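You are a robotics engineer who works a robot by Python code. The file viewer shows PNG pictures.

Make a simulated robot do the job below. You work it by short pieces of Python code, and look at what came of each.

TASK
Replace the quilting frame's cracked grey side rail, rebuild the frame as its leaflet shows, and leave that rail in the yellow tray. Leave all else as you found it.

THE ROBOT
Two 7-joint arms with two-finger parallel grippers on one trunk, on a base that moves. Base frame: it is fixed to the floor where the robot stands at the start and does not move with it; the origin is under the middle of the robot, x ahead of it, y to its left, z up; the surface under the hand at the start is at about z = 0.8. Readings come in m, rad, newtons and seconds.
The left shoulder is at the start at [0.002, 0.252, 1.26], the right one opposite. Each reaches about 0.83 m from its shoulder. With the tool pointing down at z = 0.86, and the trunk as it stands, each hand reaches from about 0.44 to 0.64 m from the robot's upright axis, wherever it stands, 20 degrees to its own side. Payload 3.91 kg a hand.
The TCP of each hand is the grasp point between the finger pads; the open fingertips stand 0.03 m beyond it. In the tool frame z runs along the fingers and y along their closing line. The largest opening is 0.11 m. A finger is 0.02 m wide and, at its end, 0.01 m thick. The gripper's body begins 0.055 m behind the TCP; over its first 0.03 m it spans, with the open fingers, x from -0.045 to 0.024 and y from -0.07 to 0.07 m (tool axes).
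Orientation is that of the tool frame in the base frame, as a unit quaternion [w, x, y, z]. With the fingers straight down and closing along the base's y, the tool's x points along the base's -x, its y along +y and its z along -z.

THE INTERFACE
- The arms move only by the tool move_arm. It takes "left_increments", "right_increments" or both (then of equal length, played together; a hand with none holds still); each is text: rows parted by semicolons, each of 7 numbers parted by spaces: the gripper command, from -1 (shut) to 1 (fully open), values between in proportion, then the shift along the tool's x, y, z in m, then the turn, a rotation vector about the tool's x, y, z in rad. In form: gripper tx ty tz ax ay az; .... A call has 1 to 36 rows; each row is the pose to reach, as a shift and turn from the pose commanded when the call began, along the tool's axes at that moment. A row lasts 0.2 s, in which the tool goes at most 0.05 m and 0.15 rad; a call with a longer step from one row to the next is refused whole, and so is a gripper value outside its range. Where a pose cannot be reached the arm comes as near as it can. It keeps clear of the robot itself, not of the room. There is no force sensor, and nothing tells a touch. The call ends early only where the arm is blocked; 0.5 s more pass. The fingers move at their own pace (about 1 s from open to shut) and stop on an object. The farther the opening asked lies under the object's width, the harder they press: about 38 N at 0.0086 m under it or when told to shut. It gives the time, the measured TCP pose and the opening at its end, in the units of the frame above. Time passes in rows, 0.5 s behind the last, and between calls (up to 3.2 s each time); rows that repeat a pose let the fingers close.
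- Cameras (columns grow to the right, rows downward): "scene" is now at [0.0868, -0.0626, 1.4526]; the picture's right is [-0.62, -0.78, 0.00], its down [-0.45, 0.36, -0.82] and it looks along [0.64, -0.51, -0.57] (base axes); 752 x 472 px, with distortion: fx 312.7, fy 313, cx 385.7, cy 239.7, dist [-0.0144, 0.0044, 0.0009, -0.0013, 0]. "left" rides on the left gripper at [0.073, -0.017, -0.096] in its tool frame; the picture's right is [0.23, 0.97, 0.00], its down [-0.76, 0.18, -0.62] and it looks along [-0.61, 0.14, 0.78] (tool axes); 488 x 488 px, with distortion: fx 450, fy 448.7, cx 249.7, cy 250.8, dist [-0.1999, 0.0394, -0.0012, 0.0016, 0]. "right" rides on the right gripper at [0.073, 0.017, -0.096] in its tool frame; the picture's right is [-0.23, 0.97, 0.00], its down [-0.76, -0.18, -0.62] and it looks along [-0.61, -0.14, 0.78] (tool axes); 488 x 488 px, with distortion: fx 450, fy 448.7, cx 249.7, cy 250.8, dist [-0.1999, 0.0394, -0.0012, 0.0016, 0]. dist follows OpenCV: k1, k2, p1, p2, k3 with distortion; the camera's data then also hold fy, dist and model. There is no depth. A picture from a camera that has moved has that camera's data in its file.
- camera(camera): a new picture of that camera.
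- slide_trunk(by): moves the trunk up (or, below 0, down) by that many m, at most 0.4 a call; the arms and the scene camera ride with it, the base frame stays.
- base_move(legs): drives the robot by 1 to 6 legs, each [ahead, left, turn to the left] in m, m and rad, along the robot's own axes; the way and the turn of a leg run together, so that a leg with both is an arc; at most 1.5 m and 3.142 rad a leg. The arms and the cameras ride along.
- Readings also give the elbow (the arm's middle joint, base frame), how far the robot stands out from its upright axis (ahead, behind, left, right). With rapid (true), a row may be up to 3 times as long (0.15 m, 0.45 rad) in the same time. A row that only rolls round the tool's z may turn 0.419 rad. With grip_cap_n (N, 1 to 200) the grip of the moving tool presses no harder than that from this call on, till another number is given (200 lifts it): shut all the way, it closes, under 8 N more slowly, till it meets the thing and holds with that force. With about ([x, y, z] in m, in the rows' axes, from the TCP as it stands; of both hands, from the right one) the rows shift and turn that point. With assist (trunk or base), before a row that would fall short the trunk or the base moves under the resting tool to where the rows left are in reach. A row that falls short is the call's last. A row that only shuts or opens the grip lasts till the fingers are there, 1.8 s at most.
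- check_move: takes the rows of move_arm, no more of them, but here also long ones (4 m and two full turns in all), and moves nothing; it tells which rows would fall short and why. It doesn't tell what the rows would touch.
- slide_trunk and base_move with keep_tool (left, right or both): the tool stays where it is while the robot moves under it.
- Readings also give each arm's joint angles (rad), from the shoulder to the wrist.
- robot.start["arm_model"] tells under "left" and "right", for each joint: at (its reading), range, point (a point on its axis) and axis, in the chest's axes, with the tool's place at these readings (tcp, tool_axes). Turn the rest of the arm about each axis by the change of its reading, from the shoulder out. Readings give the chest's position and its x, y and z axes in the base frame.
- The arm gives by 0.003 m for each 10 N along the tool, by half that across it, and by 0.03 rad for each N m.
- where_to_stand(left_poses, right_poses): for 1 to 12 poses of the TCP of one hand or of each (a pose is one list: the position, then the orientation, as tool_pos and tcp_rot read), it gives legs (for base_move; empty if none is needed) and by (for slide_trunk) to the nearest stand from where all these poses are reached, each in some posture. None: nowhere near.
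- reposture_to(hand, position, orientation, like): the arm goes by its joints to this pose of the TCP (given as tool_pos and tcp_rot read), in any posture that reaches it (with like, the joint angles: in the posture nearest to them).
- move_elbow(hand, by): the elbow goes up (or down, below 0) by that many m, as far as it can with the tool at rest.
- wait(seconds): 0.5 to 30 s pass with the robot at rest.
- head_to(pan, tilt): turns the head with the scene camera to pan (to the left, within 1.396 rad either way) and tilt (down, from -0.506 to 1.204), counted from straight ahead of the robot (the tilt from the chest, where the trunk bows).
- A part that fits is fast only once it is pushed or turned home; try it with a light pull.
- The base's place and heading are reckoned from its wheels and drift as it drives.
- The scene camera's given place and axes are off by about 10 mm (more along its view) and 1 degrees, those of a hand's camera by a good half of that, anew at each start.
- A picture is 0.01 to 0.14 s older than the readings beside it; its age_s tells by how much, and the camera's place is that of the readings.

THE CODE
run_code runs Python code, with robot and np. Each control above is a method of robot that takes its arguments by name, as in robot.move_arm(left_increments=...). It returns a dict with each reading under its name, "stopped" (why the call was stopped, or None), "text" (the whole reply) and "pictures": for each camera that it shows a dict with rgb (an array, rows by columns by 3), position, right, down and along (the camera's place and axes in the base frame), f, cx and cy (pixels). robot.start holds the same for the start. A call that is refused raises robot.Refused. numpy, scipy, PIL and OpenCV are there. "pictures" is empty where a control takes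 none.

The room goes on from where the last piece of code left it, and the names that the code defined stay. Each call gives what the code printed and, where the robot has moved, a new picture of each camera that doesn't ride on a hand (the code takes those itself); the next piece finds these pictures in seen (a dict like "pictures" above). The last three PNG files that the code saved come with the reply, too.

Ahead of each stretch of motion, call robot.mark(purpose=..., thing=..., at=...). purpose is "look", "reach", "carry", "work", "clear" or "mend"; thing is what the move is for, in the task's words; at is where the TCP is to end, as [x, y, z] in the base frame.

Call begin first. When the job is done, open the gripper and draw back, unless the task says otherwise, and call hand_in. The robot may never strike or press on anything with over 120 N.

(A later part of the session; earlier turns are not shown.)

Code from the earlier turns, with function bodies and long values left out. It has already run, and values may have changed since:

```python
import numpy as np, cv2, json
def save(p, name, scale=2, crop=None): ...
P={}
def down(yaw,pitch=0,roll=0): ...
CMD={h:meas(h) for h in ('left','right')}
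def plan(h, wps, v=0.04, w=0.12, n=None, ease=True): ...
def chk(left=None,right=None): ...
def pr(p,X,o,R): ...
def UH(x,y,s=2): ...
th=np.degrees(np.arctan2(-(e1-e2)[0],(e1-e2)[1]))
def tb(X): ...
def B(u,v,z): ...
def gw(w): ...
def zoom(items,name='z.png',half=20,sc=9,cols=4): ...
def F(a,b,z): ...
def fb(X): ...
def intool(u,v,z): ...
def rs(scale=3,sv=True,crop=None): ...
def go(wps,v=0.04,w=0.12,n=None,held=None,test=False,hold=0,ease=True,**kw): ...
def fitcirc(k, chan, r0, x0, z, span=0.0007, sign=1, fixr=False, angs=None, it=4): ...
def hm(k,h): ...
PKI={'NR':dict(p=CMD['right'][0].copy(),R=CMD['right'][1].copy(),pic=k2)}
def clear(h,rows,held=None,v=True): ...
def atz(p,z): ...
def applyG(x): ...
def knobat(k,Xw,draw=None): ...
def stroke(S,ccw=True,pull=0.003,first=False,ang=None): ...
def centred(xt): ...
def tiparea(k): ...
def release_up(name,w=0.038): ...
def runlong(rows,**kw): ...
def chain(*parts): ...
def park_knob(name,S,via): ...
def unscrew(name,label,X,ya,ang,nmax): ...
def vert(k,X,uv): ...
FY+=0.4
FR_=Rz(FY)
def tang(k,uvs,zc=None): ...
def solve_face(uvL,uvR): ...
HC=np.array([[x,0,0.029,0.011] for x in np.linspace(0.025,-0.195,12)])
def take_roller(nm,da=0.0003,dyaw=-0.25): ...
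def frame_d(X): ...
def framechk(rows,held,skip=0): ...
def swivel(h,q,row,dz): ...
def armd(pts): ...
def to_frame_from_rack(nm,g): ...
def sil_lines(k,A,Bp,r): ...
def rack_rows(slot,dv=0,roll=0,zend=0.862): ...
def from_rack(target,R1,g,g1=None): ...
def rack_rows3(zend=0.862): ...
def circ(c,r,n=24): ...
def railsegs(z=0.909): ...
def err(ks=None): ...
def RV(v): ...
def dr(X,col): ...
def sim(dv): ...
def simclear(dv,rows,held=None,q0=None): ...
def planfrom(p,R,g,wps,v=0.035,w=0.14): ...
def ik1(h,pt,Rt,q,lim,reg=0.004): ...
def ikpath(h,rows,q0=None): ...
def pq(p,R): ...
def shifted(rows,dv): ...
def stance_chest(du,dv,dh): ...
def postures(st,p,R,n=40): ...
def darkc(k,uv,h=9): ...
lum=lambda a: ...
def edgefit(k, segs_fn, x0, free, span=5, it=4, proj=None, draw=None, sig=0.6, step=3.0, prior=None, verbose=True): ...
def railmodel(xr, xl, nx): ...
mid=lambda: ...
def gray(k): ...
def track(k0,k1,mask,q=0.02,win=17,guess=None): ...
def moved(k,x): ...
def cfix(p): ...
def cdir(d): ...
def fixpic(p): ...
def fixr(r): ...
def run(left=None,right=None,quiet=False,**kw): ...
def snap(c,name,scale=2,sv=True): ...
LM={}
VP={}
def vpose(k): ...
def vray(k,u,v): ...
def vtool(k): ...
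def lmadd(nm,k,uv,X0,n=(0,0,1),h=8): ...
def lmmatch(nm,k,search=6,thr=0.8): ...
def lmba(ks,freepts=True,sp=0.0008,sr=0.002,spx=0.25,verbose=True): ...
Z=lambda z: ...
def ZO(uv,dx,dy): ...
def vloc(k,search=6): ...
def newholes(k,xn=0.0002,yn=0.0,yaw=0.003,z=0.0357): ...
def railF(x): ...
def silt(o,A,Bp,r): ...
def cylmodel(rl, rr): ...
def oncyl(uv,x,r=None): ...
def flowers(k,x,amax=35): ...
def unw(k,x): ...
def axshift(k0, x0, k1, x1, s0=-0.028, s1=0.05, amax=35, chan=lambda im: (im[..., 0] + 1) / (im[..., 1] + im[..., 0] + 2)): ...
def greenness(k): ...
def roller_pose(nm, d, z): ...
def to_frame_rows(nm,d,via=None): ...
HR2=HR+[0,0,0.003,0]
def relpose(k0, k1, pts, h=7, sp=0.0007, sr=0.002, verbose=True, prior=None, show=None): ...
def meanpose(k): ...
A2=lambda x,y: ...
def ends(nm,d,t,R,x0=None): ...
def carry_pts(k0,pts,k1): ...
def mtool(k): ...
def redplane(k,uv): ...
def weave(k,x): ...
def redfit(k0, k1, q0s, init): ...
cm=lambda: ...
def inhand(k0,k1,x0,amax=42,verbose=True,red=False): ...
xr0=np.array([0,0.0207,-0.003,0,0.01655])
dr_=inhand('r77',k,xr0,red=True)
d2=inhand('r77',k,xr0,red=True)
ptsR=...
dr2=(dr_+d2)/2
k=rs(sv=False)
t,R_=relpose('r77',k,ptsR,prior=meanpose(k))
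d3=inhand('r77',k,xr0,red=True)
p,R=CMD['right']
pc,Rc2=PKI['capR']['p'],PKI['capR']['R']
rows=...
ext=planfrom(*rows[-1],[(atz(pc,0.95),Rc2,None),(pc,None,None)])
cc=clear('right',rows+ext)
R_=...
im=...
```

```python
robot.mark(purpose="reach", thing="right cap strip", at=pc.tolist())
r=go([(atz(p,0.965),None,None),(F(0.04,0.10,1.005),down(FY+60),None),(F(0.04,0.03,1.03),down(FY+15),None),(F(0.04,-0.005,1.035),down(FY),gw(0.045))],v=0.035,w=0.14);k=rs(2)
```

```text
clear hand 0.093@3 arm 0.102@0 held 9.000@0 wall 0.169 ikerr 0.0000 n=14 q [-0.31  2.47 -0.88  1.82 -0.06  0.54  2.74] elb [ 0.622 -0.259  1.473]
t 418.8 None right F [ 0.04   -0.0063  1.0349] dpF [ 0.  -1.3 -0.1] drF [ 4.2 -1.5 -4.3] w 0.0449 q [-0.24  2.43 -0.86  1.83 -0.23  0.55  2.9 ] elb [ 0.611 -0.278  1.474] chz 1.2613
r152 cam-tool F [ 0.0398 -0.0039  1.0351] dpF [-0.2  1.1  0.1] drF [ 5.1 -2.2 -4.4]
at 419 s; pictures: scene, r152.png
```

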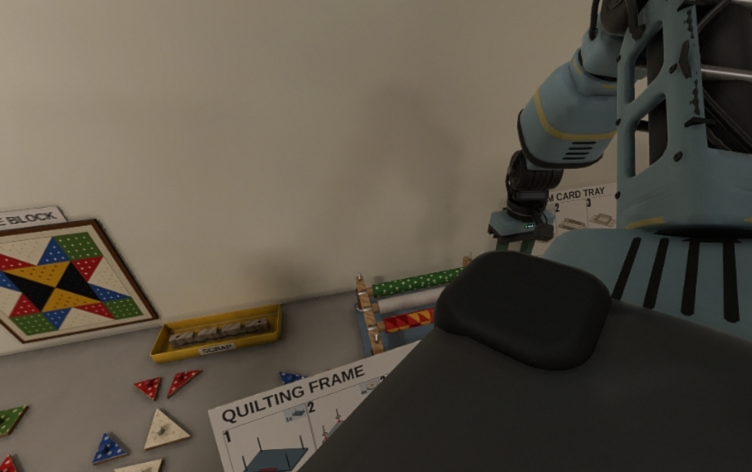

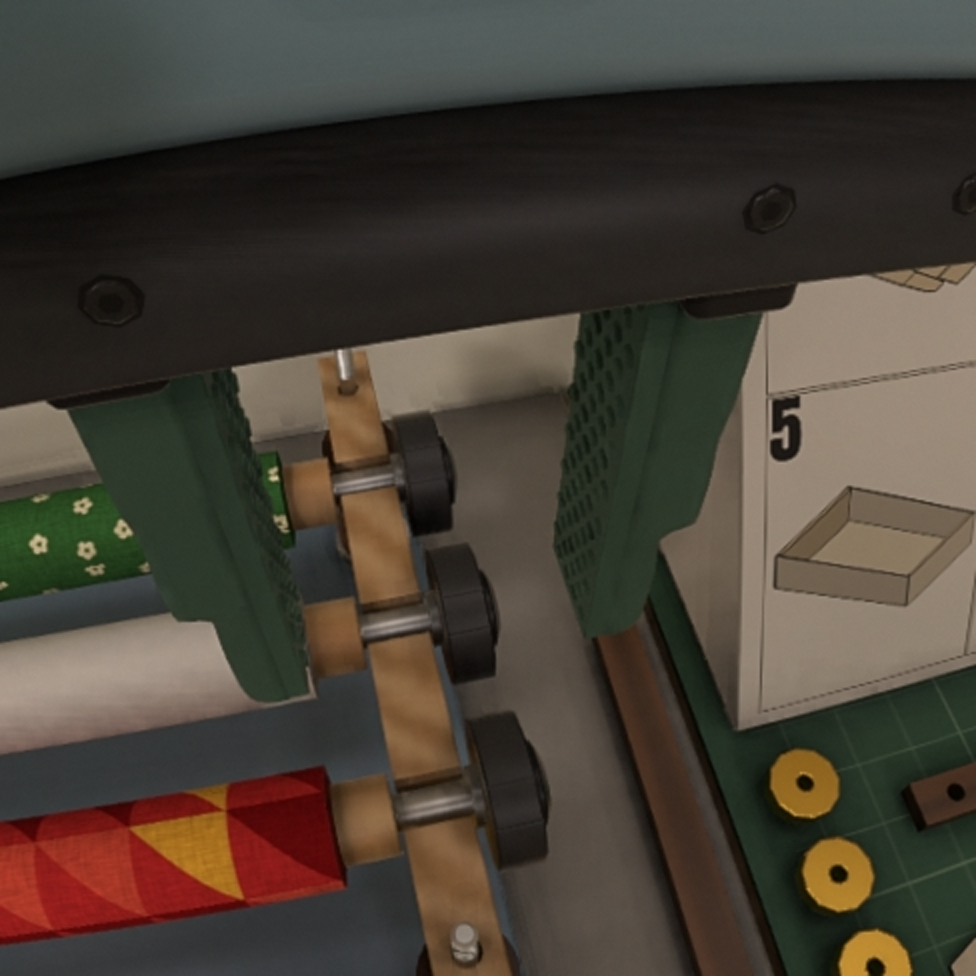

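```python
for n in('nNL',): LM[n]['man']=True
vloc('r152');zoom([('r152',pr(P['r152'],LM[n]['X'],*VP['r152'])[0]) for n in('tNR','tFR')],half=20,sc=10,cols=2)
VP['r128']=meanpose('r128');o,d=vray('r128',*darkc('r128',UH(480,441),6));hn=o+d*(0.8088-o[2])/d[2];hf=LM['capH']['X'];dd=(hf-hn)/np.linalg.norm(hf-hn);CY=np.degrees(np.arctan2(dd[1],dd[0]));print(tb(hn),tb(hf),np.linalg.norm(hf-hn),CY-th)
pcg=atz(hn+dd*0.008,0.8325)
r=go([(B(0.73,-0.39,0.985),down(CY),gw(0.03)),(atz(pcg,0.92),None,None),(atz(pcg,0.862),None,None)],v=0.03);k=rs(2)
```

```text
r152 n 7 err 0.06 max 0.11 d3 tool F [  39.95   -4.92 1035.33] rot [ 2.9 -2.2 -4.2] corr [-0.1 -0.8  0.2 -2.1  0.5  0.3]
[ 0.695  -0.4117  0.8088] [ 0.8864 -0.4123  0.8081] 0.19148280131388828 -0.16772804315817602
clear hand 0.119@8 arm 0.140@8 held 9.000@0 wall 0.186 ikerr 0.0000 n=9 q [-0.33  1.98 -1.    1.75 -0.36  0.19  2.76] elb [ 0.627 -0.37   1.348]
t 421.0 None right F [-0.0526 -0.0862  0.8622] dpF [-1.3  0.9  0.2] drF [-1.8 -2.2  2. ] w 0.0303 q [-0.38  1.99 -0.98  1.76 -0.19  0.18  2.62] elb [ 0.63  -0.363  1.348] chz 1.2608
r153 cam-tool F [-0.0532 -0.086   0.8613] dpF [-1.9  1.2 -0.7] drF [-1.  -2.8  1.8]
at 421 s; pictures: scene, z.png, r153.png
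```

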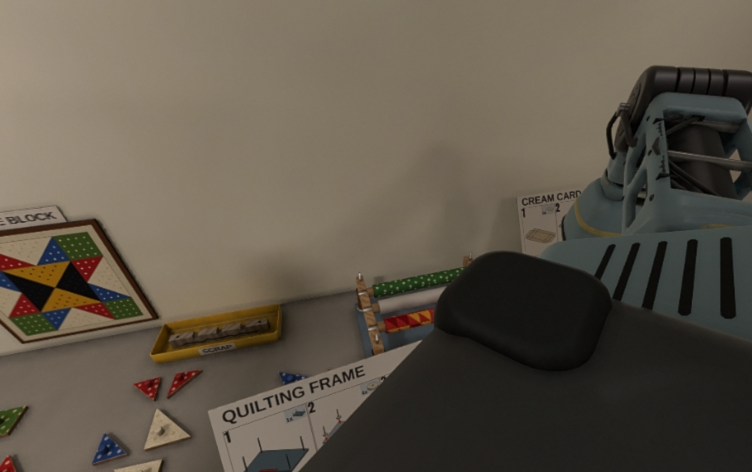

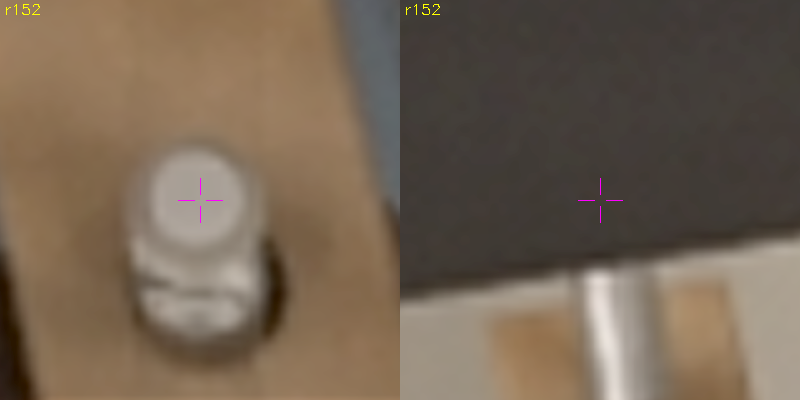

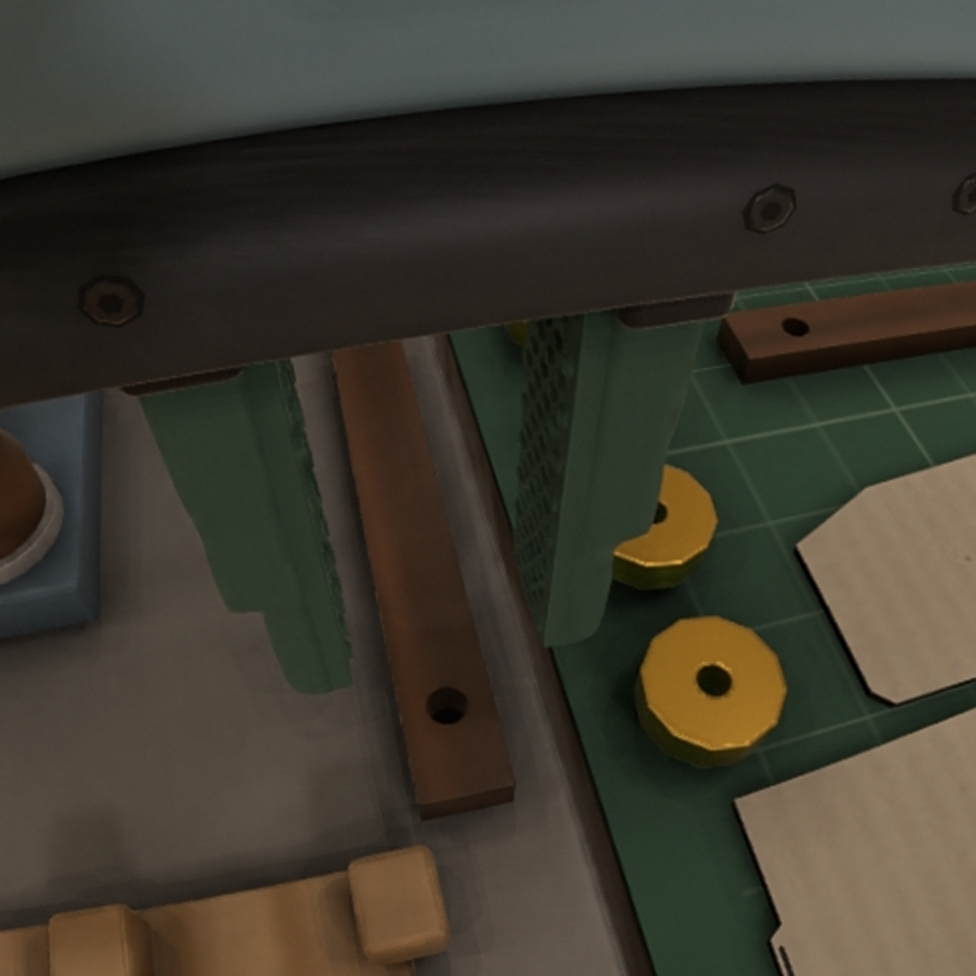

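```python
def capmodel(xr,xl,end=True):
    # x=(hole x,y,z of the top face, yaw, pitch, half width); ranges are counted from the hole
    def fn(x):
        Rr=RV([0,x[4],x[3]]);hw=x[5];S=[([a,-hw,0],[b,-hw,0]) for a,b in xr]+[([a,hw,0],[b,hw,0]) for a,b in xl]
        return [(x[:3]+Rr@a,x[:3]+Rr@b) for a,b in S]
    return fn
def caphole(k,z,g=(0.008,0.0)):
    return fitcirc(k,lum,0.0037,np.array(g),z,0.0008,1,angs=np.arange(100,261,5).tolist()+list(range(-100,100,8)))
h,e=caphole('r153',0.053,intool(*UH(447,706),0.053)[:2]);print(h*1e3,e)
x=edgefit('r153',capmodel([(-0.095,0.016)],[(-0.095,0.016)]),[h[0],h[1],0.053,0,0,0.0092],[1,3],draw='a.png')
for kk in('r63','r70'):
    h0,e=caphole(kk,0.024,intool(*UH(446,638 if kk=='r63' else 650),0.024)[:2]);print(kk,h0*1e3,e)
    edgefit(kk,capmodel([(-0.068,-0.025),(0.006,0.016)],[(0.008,0.016)]),[h0[0],h0[1],0.024,0,0,0.0092],[1,3],draw='b.png')
p,R=CMD['right'];p=atz(p+R@np.array([h[0]-0.008,x[1],0]),0.8325);R=R@RV([0,0,x[3]-0.003])
r=go([(p,R,gw(0.028))],v=0.011);k=rs(sv=False);h,e=caphole(k,0.024,intool(*UH(446,638),0.024)[:2]);print(h*1e3,e)
x=edgefit(k,capmodel([(-0.066,0.016)],[(-0.06,0.016)]),[h[0],h[1],0.024,0,0,0.0092],[1,3],draw='c.png')
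```

```text
[6.4529 0.3792 3.8423] 0.07436966649836393
r153 fit [ 6.45  0.41 53.    1.88  0.    9.2 ] rms 0.36 px sd [0.05 0.99]
r63 [7.7529 0.0348 4.0343] 0.16025914124320706
r63 fit [ 7.75  0.03 24.    0.86  0.    9.2 ] rms 0.35 px sd [0.07 1.75]
r70 [10.2923  0.0567  4.0328] 0.08100858800186056
r70 fit [10.29  0.01 24.   -4.42  0.    9.2 ] rms 0.25 px sd [0.06 1.47]
clear hand 0.113@3 arm 0.135@3 held 9.000@0 wall 0.263 ikerr 0.0000 n=4 q [-0.52  1.92 -0.85  1.69 -0.22  0.16  2.65] elb [ 0.638 -0.368  1.321]
t 422.2 None right F [-0.0507 -0.0861  0.8331] dpF [-1.   0.7  0.6] drF [-1.8 -2.2  0.9] w 0.0282 q [-0.52  1.93 -0.85  1.69 -0.21  0.16  2.64] elb [ 0.637 -0.366  1.32 ] chz 1.2607
r154 cam-tool F [-0.0511 -0.0861  0.8326] dpF [-1.3  0.6  0.1] drF [-0.5 -2.2  1. ]
[ 8.6838 -0.3614  3.8514] 0.11230222229498615
r154 fit [ 8.68 -0.24 24.    1.56  0.    9.2 ] rms 0.31 px sd [0.03 1.17]
at 422 s; pictures: scene, a.png, b.png, c.png
```

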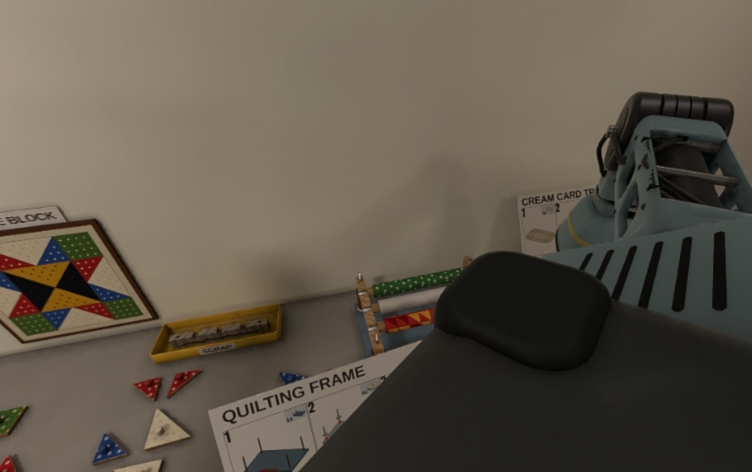

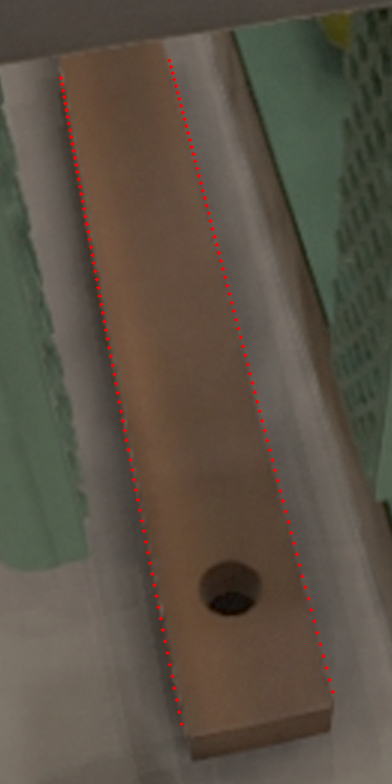

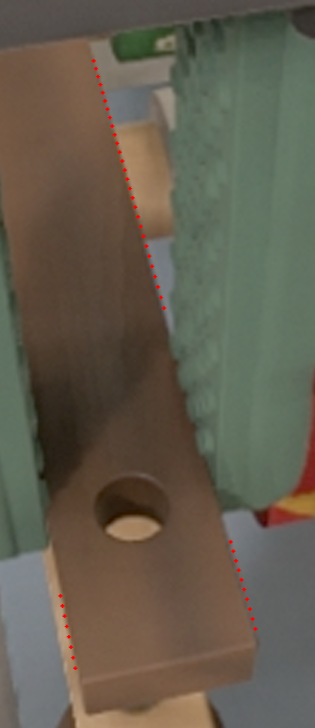

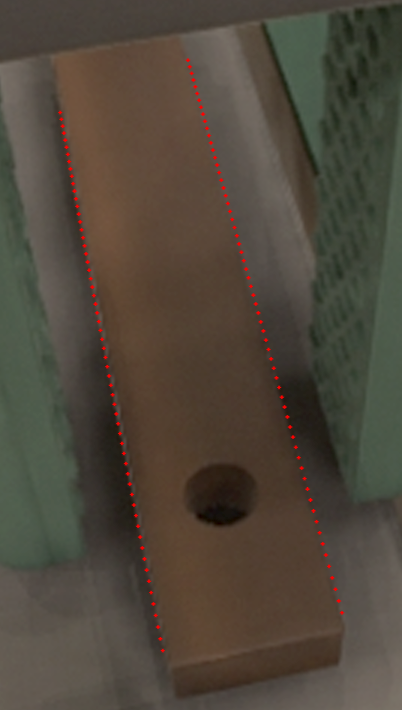

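```python
p,R=CMD['right'];p=p+R@np.array([0.0004,-0.0003,0.0003])
r=run(right=[(p,R,-1)]*2);k0=rs(sv=False)
robot.mark(purpose="carry", thing="right cap strip", at=F(0.008,0,0.943).tolist())
r=go([(p+[0,0,0.015],None,None)],v=0.004);k=rs(sv=False)
cmi=lambda:capmodel([(-0.068,-0.025),(0.006,0.016)],[(0.009,0.016)])
def capin(k,g=(0.008,0),z=0.024):
    h,e=caphole(k,z,g);x=edgefit(k,cmi(),[h[0],h[1],z,0,0,0.0092],[1,3],verbose=False,step=2);print(k,'hole',(h*1e3).round(2),'edge y %.2f yaw %.1f'%(x[1]*1e3,x[3]*1e3));return h,x
for kk in('r63','r64','r65',k0,k): capin(kk)
im=np.hstack([np.rot90(P[kk]['rgb'],2)[130:,60:400] for kk in(k0,k)]);save(np.clip((im/255.)**0.7*255,0,255).astype(np.uint8),'a.png',2.5)
```

```text
t 423.0 None right F [-0.0505 -0.0865  0.8321] dpF [-0.3  0.6 -0.1] drF [-1.8 -2.2  3.1] w 0.0165 q [-0.52  1.92 -0.86  1.69 -0.21  0.16  2.64] elb [ 0.638 -0.369  1.322] chz 1.2607
r155 cam-tool F [-0.0504 -0.0874  0.8314] dpF [-0.2 -0.3 -0.8] drF [-0.5 -2.1  1.1]
clear hand 0.115@0 arm 0.135@0 held 9.000@0 wall 0.264 ikerr 0.0000 n=5 q [-0.45  1.96 -0.92  1.72 -0.2   0.18  2.62] elb [ 0.635 -0.365  1.335]
t 424.5 None right F [-0.0518 -0.087   0.8475] dpF [-1.7  0.1  0.3] drF [-2.  -0.2  0.9] w 0.0165 q [-0.45  1.96 -0.92  1.73 -0.19  0.17  2.62] elb [ 0.636 -0.367  1.338] chz 1.2607
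r156 cam-tool F [-0.0513 -0.0874  0.8474] dpF [-1.2 -0.3  0.2] drF [-0.8  0.8  1. ]
r63 hole [7.75 0.03 4.03] edge y 0.05 yaw 1.3
r64 hole [ 7.5  -0.01  3.88] edge y 0.09 yaw -0.5
r65 hole [ 7.48 -0.    3.88] edge y 0.06 yaw -0.7
r155 hole [8.09 0.04 3.86] edge y 0.15 yaw -0.8
r156 hole [8.14 0.05 3.9 ] edge y 0.19 yaw -0.7
at 424 s; pictures: scene, a.png
```

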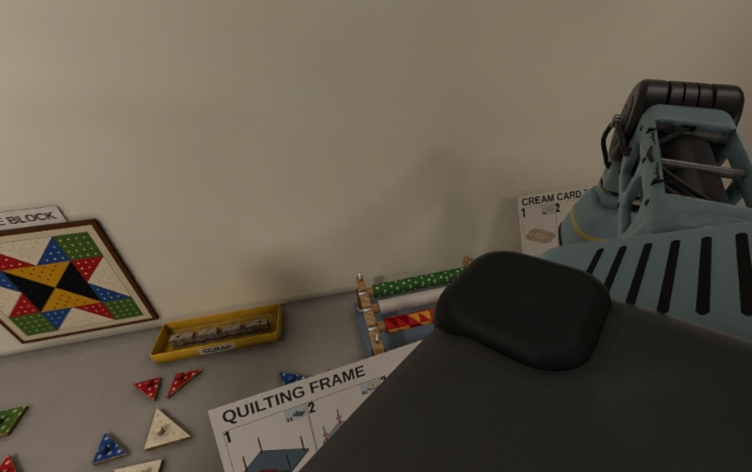

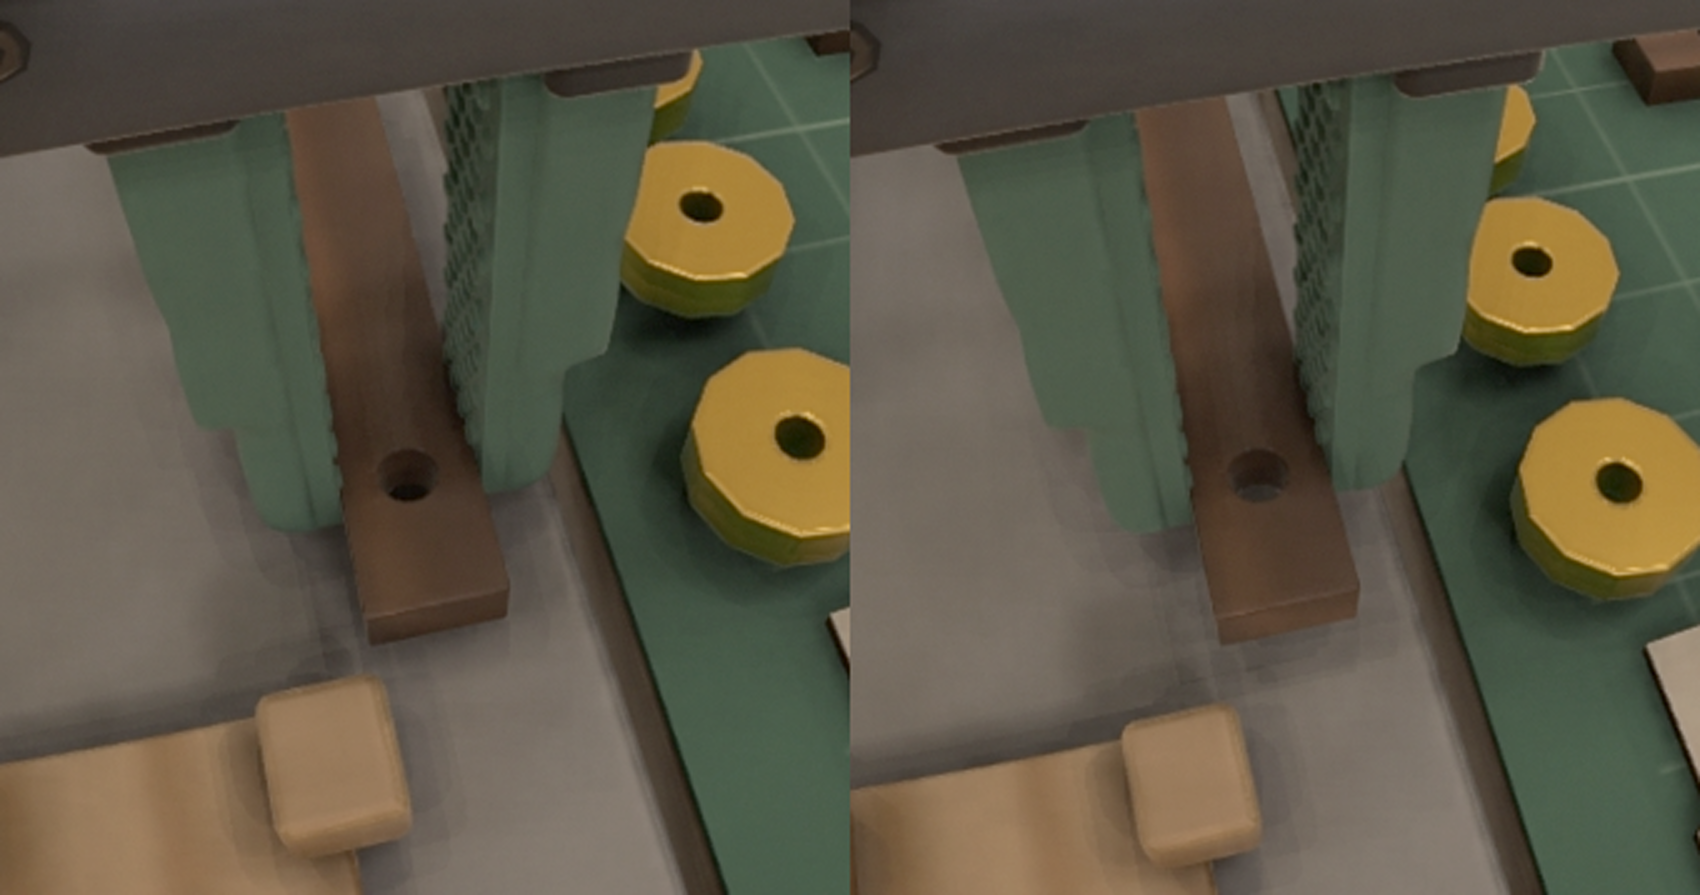

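```python
def capholes(k,h,yaw,z=0.034):
    t,R=vtool(k);H=[fb(t+R@np.array([h[0]+s_,h[1]+s_*yaw,z])) for s_ in(0,-0.19)];print(k,'holes (bottom)',[(x*1e3).round(2) for x in H]);return H
LM['capH']['man']=True
for kk in('r61','r62','r63'): vloc(kk);capholes(kk,(0.0076,0.0),0.0)
p,R=CMD['right']
r=go([(atz(p,0.93),None,None),(B(0.72,-0.39,0.985),down(FY),None),(F(0.004,-0.01,0.992),None,None),(F(0.0084,0,0.987),None,None),(F(0.0084,0,0.977),None,None)],v=0.02,held=HC);k=rs(2);vloc(k);h,x=capin(k);capholes(k,h,0.0)
```

```text
r61 n 7 err 0.17 max 0.29 lb tool F [  8.1    0.03 942.94] rot [ 4.5  1.3 -1.4] corr [ 0.   0.   1.1 -1.  -0.8 -0.5]
r61 holes (bottom) [array([  0.45,   0.19, 908.95]), array([190.45,  -0.08, 908.7 ])]
r62 n 7 err 0.19 max 0.78 nFR tool F [  8.43  -0.72 947.5 ] rot [ 7.2  4.1 -0.7] corr [ 0.   0.2 -0.6  1.4  0.7 -0.7]
r62 holes (bottom) [array([  0.69,  -0.47, 913.54]), array([190.69,  -0.61, 912.75])]
r63 n 9 err 0.20 max 0.50 nFR tool F [  8.59   0.24 985.37] rot [ 6.7  4.4 -2. ] corr [-0.4 -0.1 -0.1 -1.1  2.8 -0.6]
r63 holes (bottom) [array([  0.84,   0.48, 951.41]), array([190.84,   0.11, 950.56])]
clear hand 0.089@12 arm 0.131@12 held 0.025@2 wall 0.207 ikerr 0.0000 n=13 q [-0.38  2.39 -0.85  1.92 -0.07  0.34  2.74] elb [ 0.639 -0.273  1.446]
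t 427.4 None right F [0.007  0.0005 0.9764] dpF [-1.4  0.5 -0.6] drF [-4.  -0.5 -0.4] w 0.0165 q [-0.4   2.4  -0.85  1.92 -0.01  0.33  2.69] elb [ 0.642 -0.266  1.446] chz 1.2607
r157 cam-tool F [0.0088 0.     0.9764] dpF [ 0.4  0.  -0.6] drF [-1.4 -2.3 -0.5]
r157 n 8 err 0.16 max 0.50 nFR tool F [  8.85   0.38 976.48] rot [-1.2 -1.8  0.6] corr [0.2 0.2 0.1 0.3 0.5 1.1]
r157 hole [8.31 0.07 4.04] edge y 0.20 yaw 4.7
r157 holes (bottom) [array([  0.6 ,   0.41, 942.47]), array([190.6 ,   0.53, 942.8 ])]
at 427 s; pictures: scene, r157.png
```

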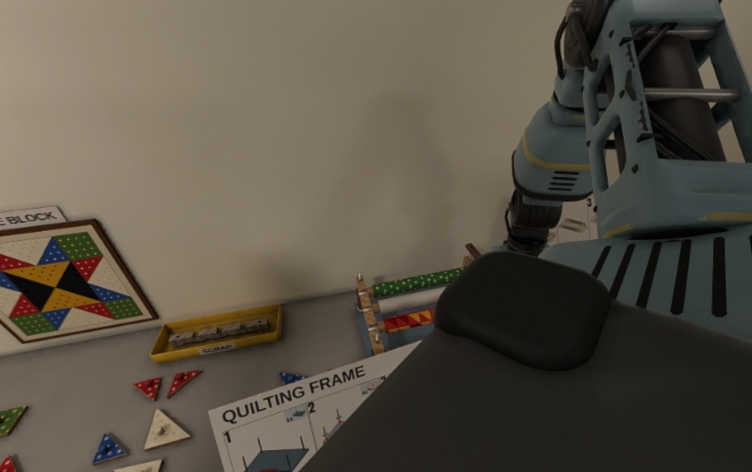

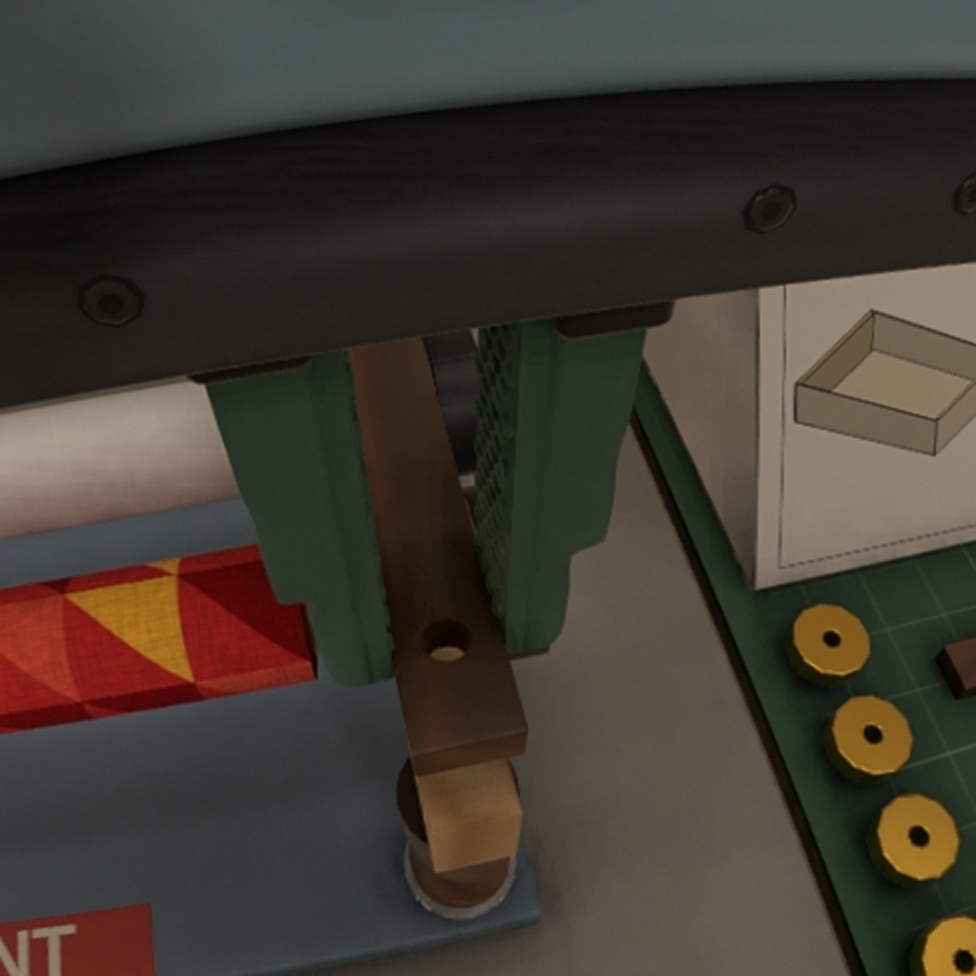

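```python
p,R=CMD['right'];p=p+FR_@np.array([-0.0002,-0.0003,0])
r=go([(atz(p,0.9672),None,None)],v=0.003,held=HC);k=rs(sv=False);vloc(k);h,x=capin(k);capholes(k,h,0.0);snap('scene','s10',sv=False)
im=np.hstack([np.rot90(P[kk]['rgb'],2)[150:420,130:330] for kk in('r157',k)]);save(np.clip((im/255.)**0.55*255,0,255).astype(np.uint8),'a.png',4)
```

```text
clear hand 0.088@4 arm 0.126@4 held 0.116@4 wall 0.207 ikerr 0.0000 n=5 q [-0.42  2.38 -0.83  1.91 -0.01  0.32  2.69] elb [ 0.645 -0.271  1.439]
t 428.6 None right F [0.0076 0.0008 0.9688] dpF [-0.6  1.1  1.6] drF [-4.  -0.5 -0.4] w 0.0165 q [-0.42  2.38 -0.84  1.92 -0.01  0.32  2.69] elb [ 0.646 -0.269  1.443] chz 1.2607
r158 cam-tool F [0.0072 0.0002 0.9679] dpF [-1.   0.5  0.7] drF [-2.7 -2.8  1.5]
r158 n 7 err 0.10 max 0.52 nFR tool F [  8.03  -0.33 967.65] rot [-3.3 -3.1  2.1] corr [ 0.7 -0.7 -0.3 -0.6 -0.1  0.6]
r158 hole [8.12 0.06 3.85] edge y 0.19 yaw 4.7
r158 holes (bottom) [array([  0.02,  -0.4 , 933.63]), array([190.02,   0.  , 934.21])]
at 429 s; pictures: scene, a.png
```

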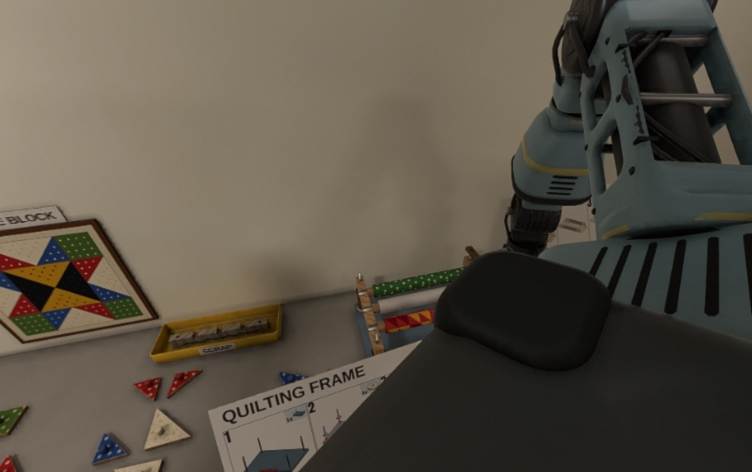

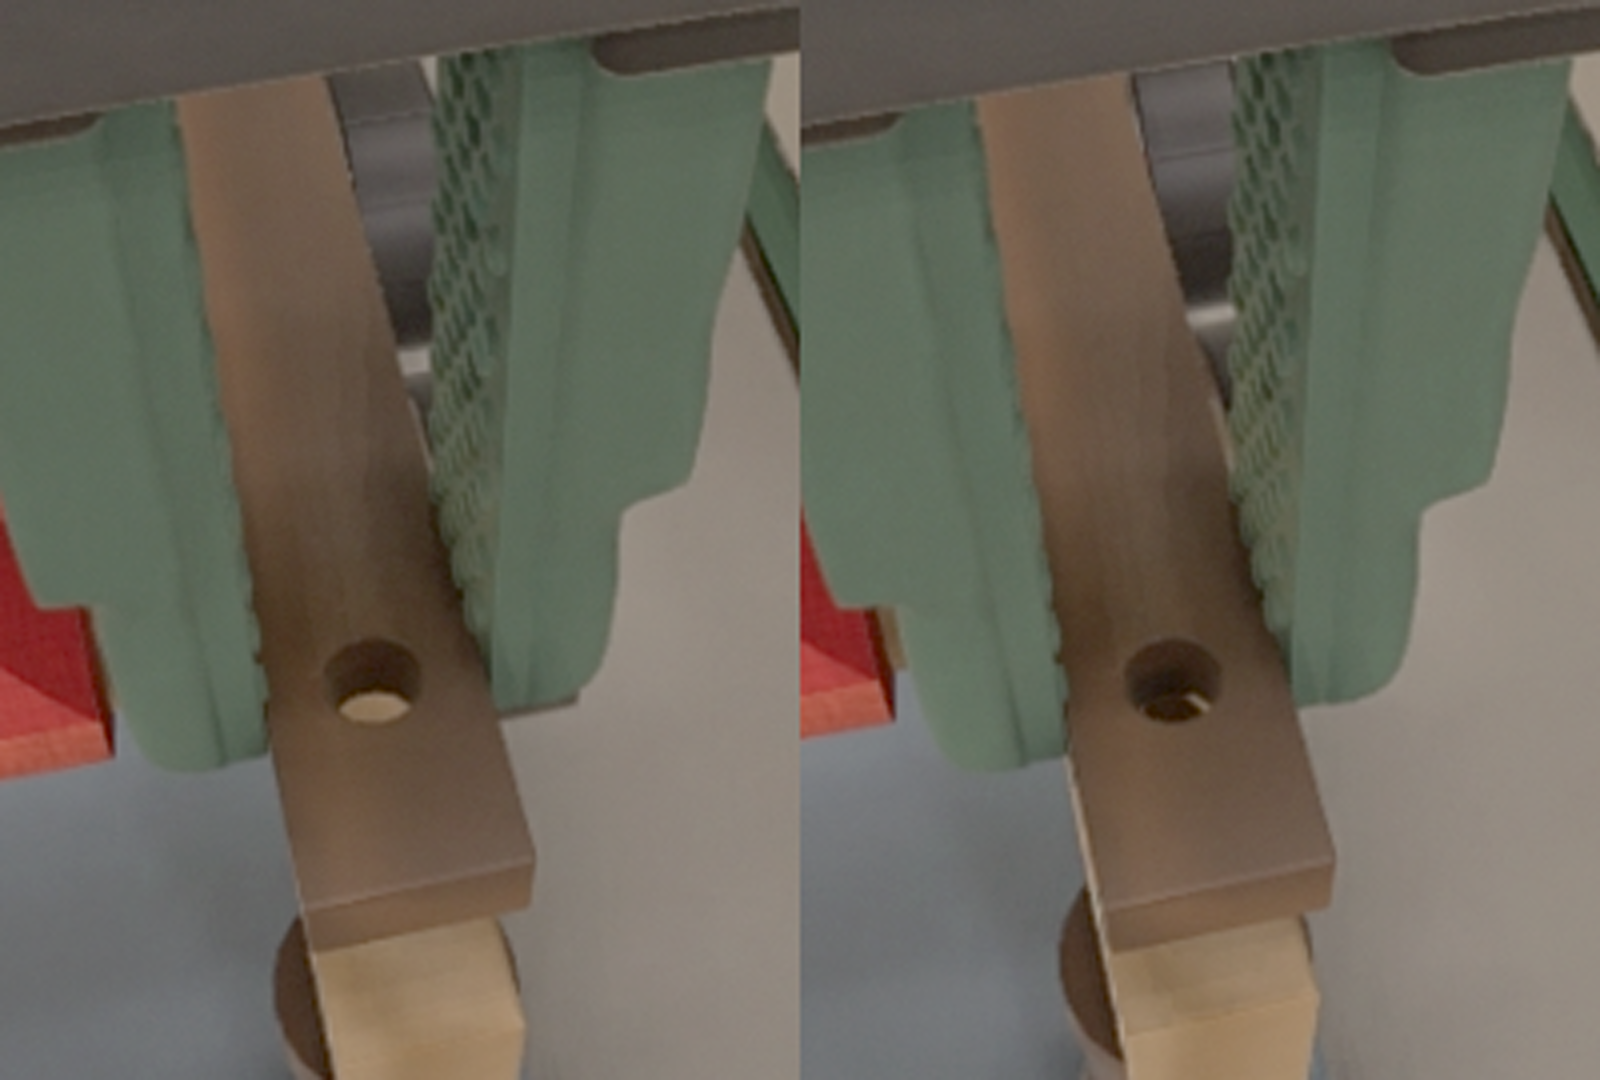

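```python
r=go([(atz(p,0.955),None,None)],v=0.004,held=HC);k=rs(sv=False);vloc(k);x=edgefit(k,cmi(),[0.0081,0,0.024,0,0,0.0092],[1,3],step=2);capholes(k,(0.0081,0.00005),0.0);snap('scene','s11',sv=False)
im=np.hstack([np.rot90(P[kk]['rgb'],2)[150:420,130:330] for kk in('r158',k)]);save(np.clip((im/255.)**0.55*255,0,255).astype(np.uint8),'a.png',4)
zoom([(kk,(470,255)) for kk in('s10','s11')],half=18,sc=16,cols=2)
```

```text
clear hand 0.088@1 arm 0.121@4 held 0.116@1 wall 0.208 ikerr 0.0000 n=5 q [-0.46  2.35 -0.81  1.9  -0.01  0.3   2.69] elb [ 0.651 -0.273  1.429]
t 429.9 None right F [ 0.0059 -0.0008  0.9564] dpF [-2.3 -0.5  1.4] drF [-4.  -0.5 -0.4] w 0.0165 q [-0.45  2.36 -0.82  1.9  -0.01  0.3   2.69] elb [ 0.653 -0.272  1.431] chz 1.2607
r159 cam-tool F [0.0079 0.0008 0.955 ] dpF [-0.3  1.1  0. ] drF [-3.2 -2.2  0.3]
r159 n 6 err 0.14 max 0.60 nFR tool F [  8.27  -0.77 955.04] rot [-4.8 -1.7  0.6] corr [ 0.  -1.5  0.  -1.4  0.9  0.3]
r159 fit [ 8.1   0.31 24.    7.8   0.    9.2 ] rms 0.78 px sd [0.05 1.57]
r159 holes (bottom) [array([  0.22,  -0.88, 921.03]), array([190.22,  -0.77, 921.35])]
at 430 s; pictures: scene, a.png, z.png
```

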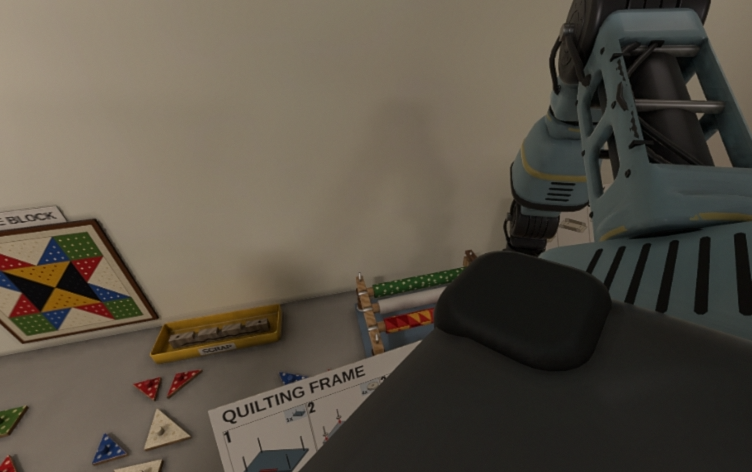

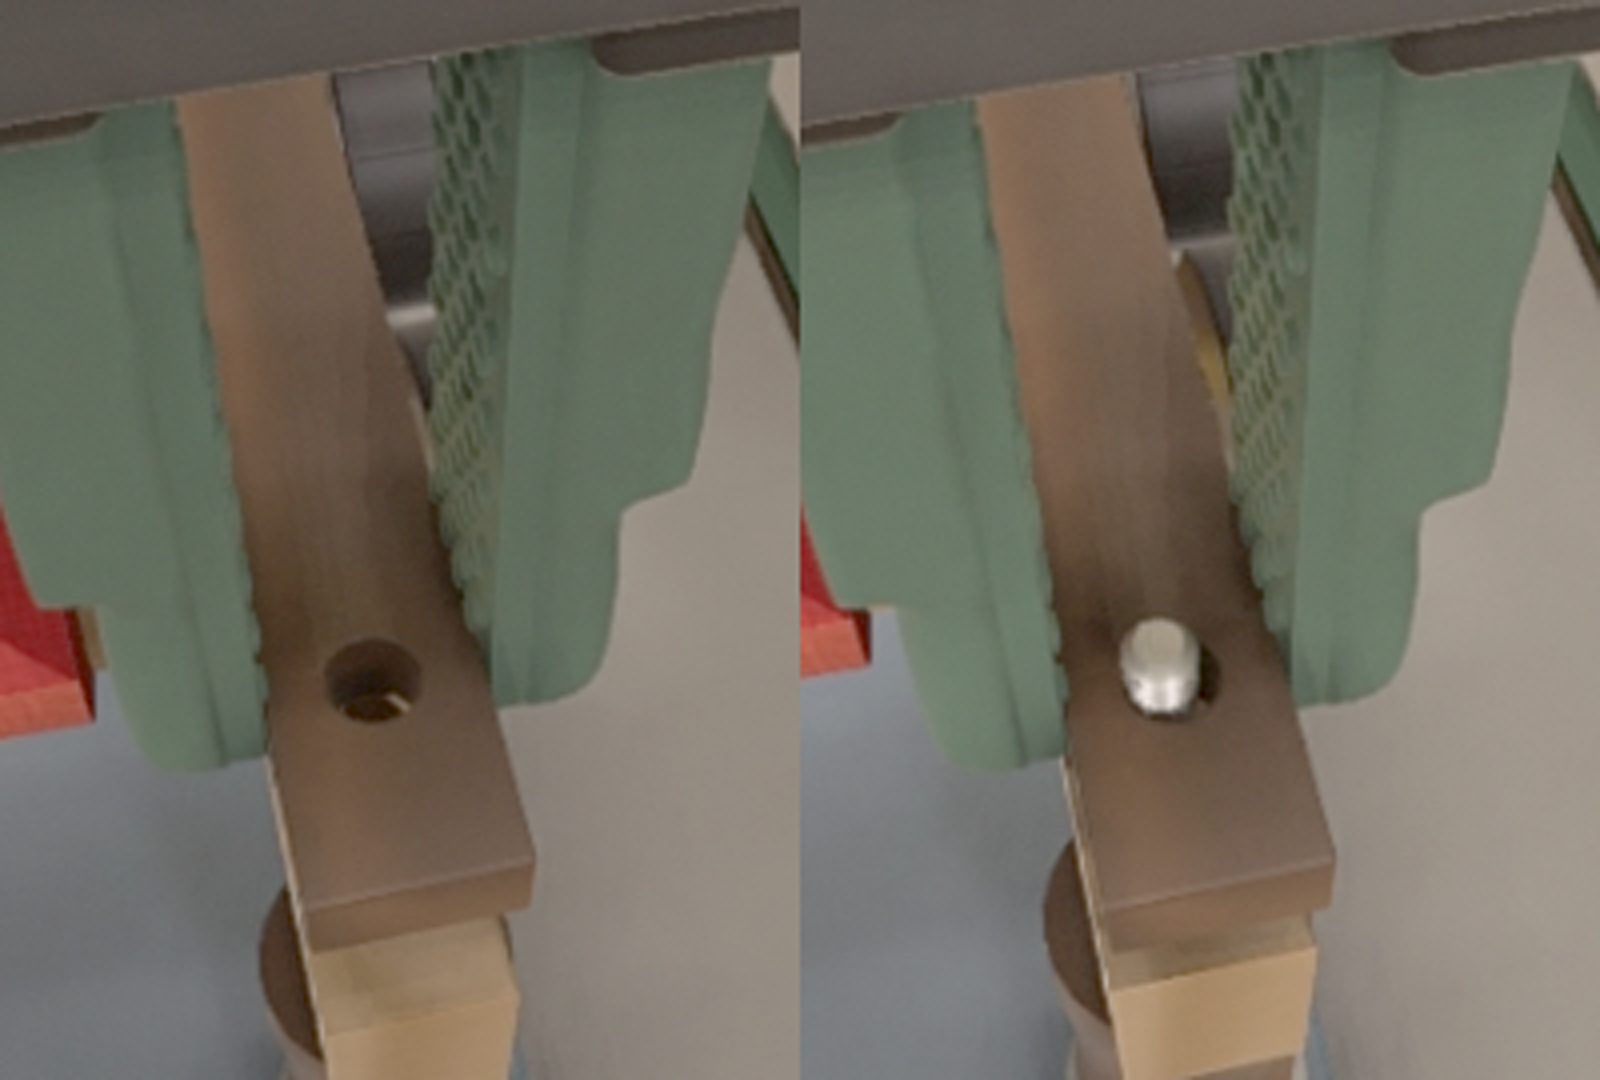

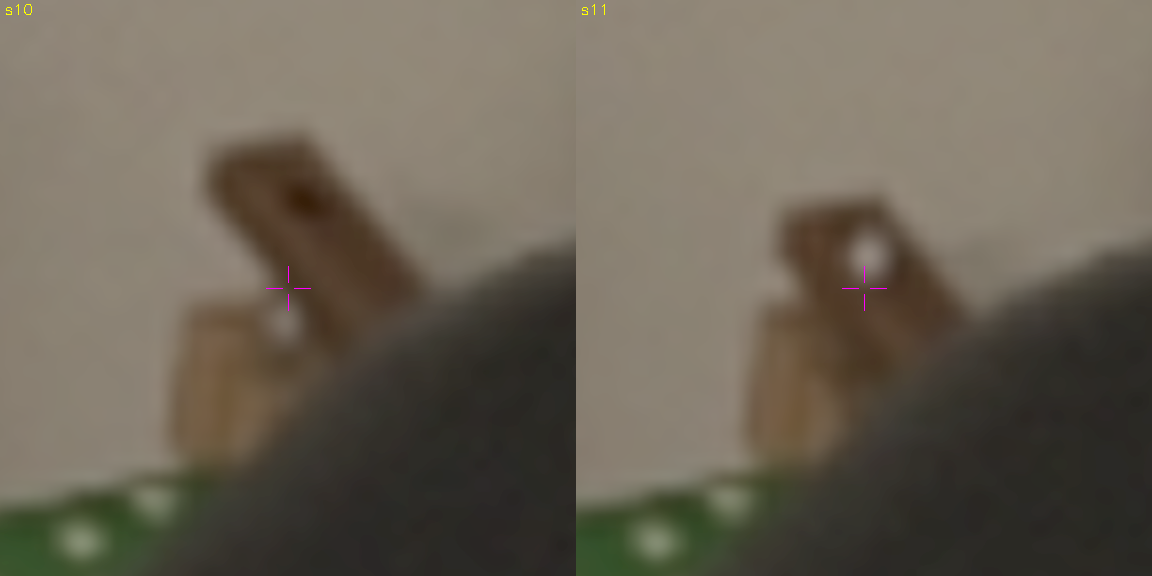

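```python
p=p+FR_@np.array([0,0.0007,0])
r=go([(atz(p,0.9428),None,None)],v=0.004,held=HC);k=rs(sv=False);vloc(k);capholes(k,(0.0081,0.00005),0.0)
robot.mark(purpose="clear", thing="right cap strip", at=atz(p,0.985).tolist())
r=run(right=[(*CMD['right'],gw(0.027))]);k2=rs(sv=False);snap('scene','s12',sv=False)
im=np.hstack([np.rot90(P[kk]['rgb'],2)[150:460,130:330] for kk in('r61',k,k2)]);save(np.clip((im/255.)**0.55*255,0,255).astype(np.uint8),'a.png',3.2)
zoom([(kk,(470,255)) for kk in('s11','s12')],half=18,sc=16,cols=2)
pc,Rc2=PKI['capL']['p'],PKI['capL']['R'];print(tb(pc))
rows=plan('right',[(atz(p,0.985),None,None),(B(0.765,-0.40,0.99),down(th-30),gw(0.03)),(B(0.775,-0.49,0.95),down(th-75),None),(atz(pc,0.90),Rc2,None),(atz(pc,0.862),None,None)],0.03,0.14)
cc=clear('right',rows);chk(right=rows)
for (p_,R_,g),(q,pts,e),c_ in zip(rows,ikpath('right',rows),cc): print(tb(p_).round(3),q.round(2),tb(pts[3]).round(2),c_[[0,1,4]].round(3))
```

```text
clear hand 0.088@0 arm 0.116@4 held 0.116@0 wall 0.208 ikerr 0.0000 n=5 q [-0.49  2.33 -0.79  1.88 -0.01  0.28  2.69] elb [ 0.656 -0.275  1.419]
t 431.1 None right F [0.0074 0.0002 0.9442] dpF [-0.8 -0.2  1.4] drF [-4.  -0.5 -2.4] w 0.0165 q [-0.49  2.34 -0.79  1.89 -0.    0.28  2.69] elb [ 0.656 -0.274  1.419] chz 1.2607
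r160 cam-tool F [0.0082 0.0023 0.9442] dpF [0.  1.9 1.4] drF [-3.9 -3.6 -0.8]
r160 n 4 err 0.10 max 0.38 lb tool F [  8.24   1.25 943.94] rot [-5.4 -3.4 -1.5] corr [-0.2 -0.8 -0.3 -1.4  0.6 -0.8]
r160 holes (bottom) [array([  0.26,   1.13, 909.92]), array([190.26,   0.84, 910.56])]
t 431.7 None right F [0.0067 0.0009 0.943 ] dpF [-1.5  0.5  0.2] drF [-4.  -0.5 -2.4] w 0.0268 q [-0.49  2.34 -0.79  1.89 -0.    0.28  2.69] elb [ 0.659 -0.274  1.417] chz 1.2607
r161 cam-tool F [0.0072 0.0001 0.9431] dpF [-1.  -0.3  0.3] drF [-3.6 -2.5 -2. ]
[ 0.779 -0.535  0.831]
clear hand 0.027@15 arm 0.122@0 held 9.000@0 wall 0.181 ikerr 0.0557 n=16 q [-1.13  2.09 -0.87  1.38  1.29  0.66  2.98] elb [ 0.685 -0.309  1.284]
right hand would fall short: row 12, 13, 14, 15, 16 (row 12: joint 1, 7 at its end (1 is at the shoulder); short by 0.004 m and 0.035 rad; another posture of the arm reaches the last pose; with assist the robot looks for a place from which the rows are in reach)
[ 0.76  -0.323  0.959] [-0.45  2.36 -0.82  1.9  -0.    0.31  2.68] [ 0.65 -0.27  1.43] [0.088 0.122 0.   ]
[ 0.761 -0.324  0.985] [-0.38  2.42 -0.87  1.92  0.    0.36  2.68] [ 0.64 -0.27  1.45] [0.091 0.135 0.   ]
[ 0.762 -0.343  0.986] [-0.38  2.4  -0.91  1.89  0.05  0.39  2.74] [ 0.64 -0.27  1.45] [0.1   0.148 0.   ]
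[ 0.763 -0.363  0.988] [-0.37  2.38 -0.95  1.84  0.1   0.42  2.79] [ 0.64 -0.28  1.45] [0.111 0.162 0.   ]
[ 0.764 -0.382  0.989] [-0.37  2.36 -0.99  1.8   0.15  0.45  2.85] [ 0.64 -0.28  1.44] [0.122 0.172 0.   ]
[ 0.765 -0.4    0.99 ] [-0.38  2.35 -1.03  1.75  0.2   0.49  2.92] [ 0.64 -0.29  1.44] [0.126 0.167 0.   ]
[ 0.767 -0.416  0.983] [-0.41  2.32 -1.04  1.7   0.26  0.51  2.98] [ 0.64 -0.29  1.43] [0.112 0.159 0.   ]
[ 0.768 -0.431  0.976] [-0.49  2.3  -1.05  1.65  0.41  0.55  2.98] [ 0.65 -0.29  1.41] [0.1   0.152 0.   ]
[ 0.77  -0.447  0.969] [-0.6   2.3  -1.06  1.59  0.58  0.6   2.98] [ 0.67 -0.28  1.4 ] [0.09  0.147 0.   ]
[ 0.772 -0.462  0.962] [-0.75  2.3  -1.07  1.53  0.77  0.69  2.98] [ 0.68 -0.27  1.38] [0.082 0.142 0.   ]
[ 0.774 -0.478  0.955] [-0.96  2.32 -1.09  1.47  1.02  0.83  2.98] [ 0.7  -0.25  1.34] [0.077 0.138 0.   ]
[ 0.775 -0.494  0.946] [-1.13  2.33 -1.11  1.44  1.24  0.94  2.98] [ 0.71 -0.24  1.31] [0.07  0.141 0.01 ]
[ 0.777 -0.513  0.924] [-1.13  2.26 -1.07  1.43  1.29  0.87  2.98] [ 0.7  -0.26  1.3 ] [0.058 0.147 0.03 ]
[ 0.779 -0.532  0.903] [-1.13  2.19 -1.01  1.42  1.34  0.8   2.98] [ 0.7  -0.28  1.29] [0.046 0.148 0.05 ]
[ 0.779 -0.535  0.875] [-1.13  2.12 -0.92  1.39  1.31  0.7   2.98] [ 0.69 -0.3   1.29] [0.033 0.144 0.054]
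[ 0.779 -0.535  0.862] [-1.13  2.09 -0.87  1.38  1.29  0.66  2.98] [ 0.68 -0.31  1.28] [0.027 0.14  0.056]
at 432 s; pictures: scene, a.png, z.png
```

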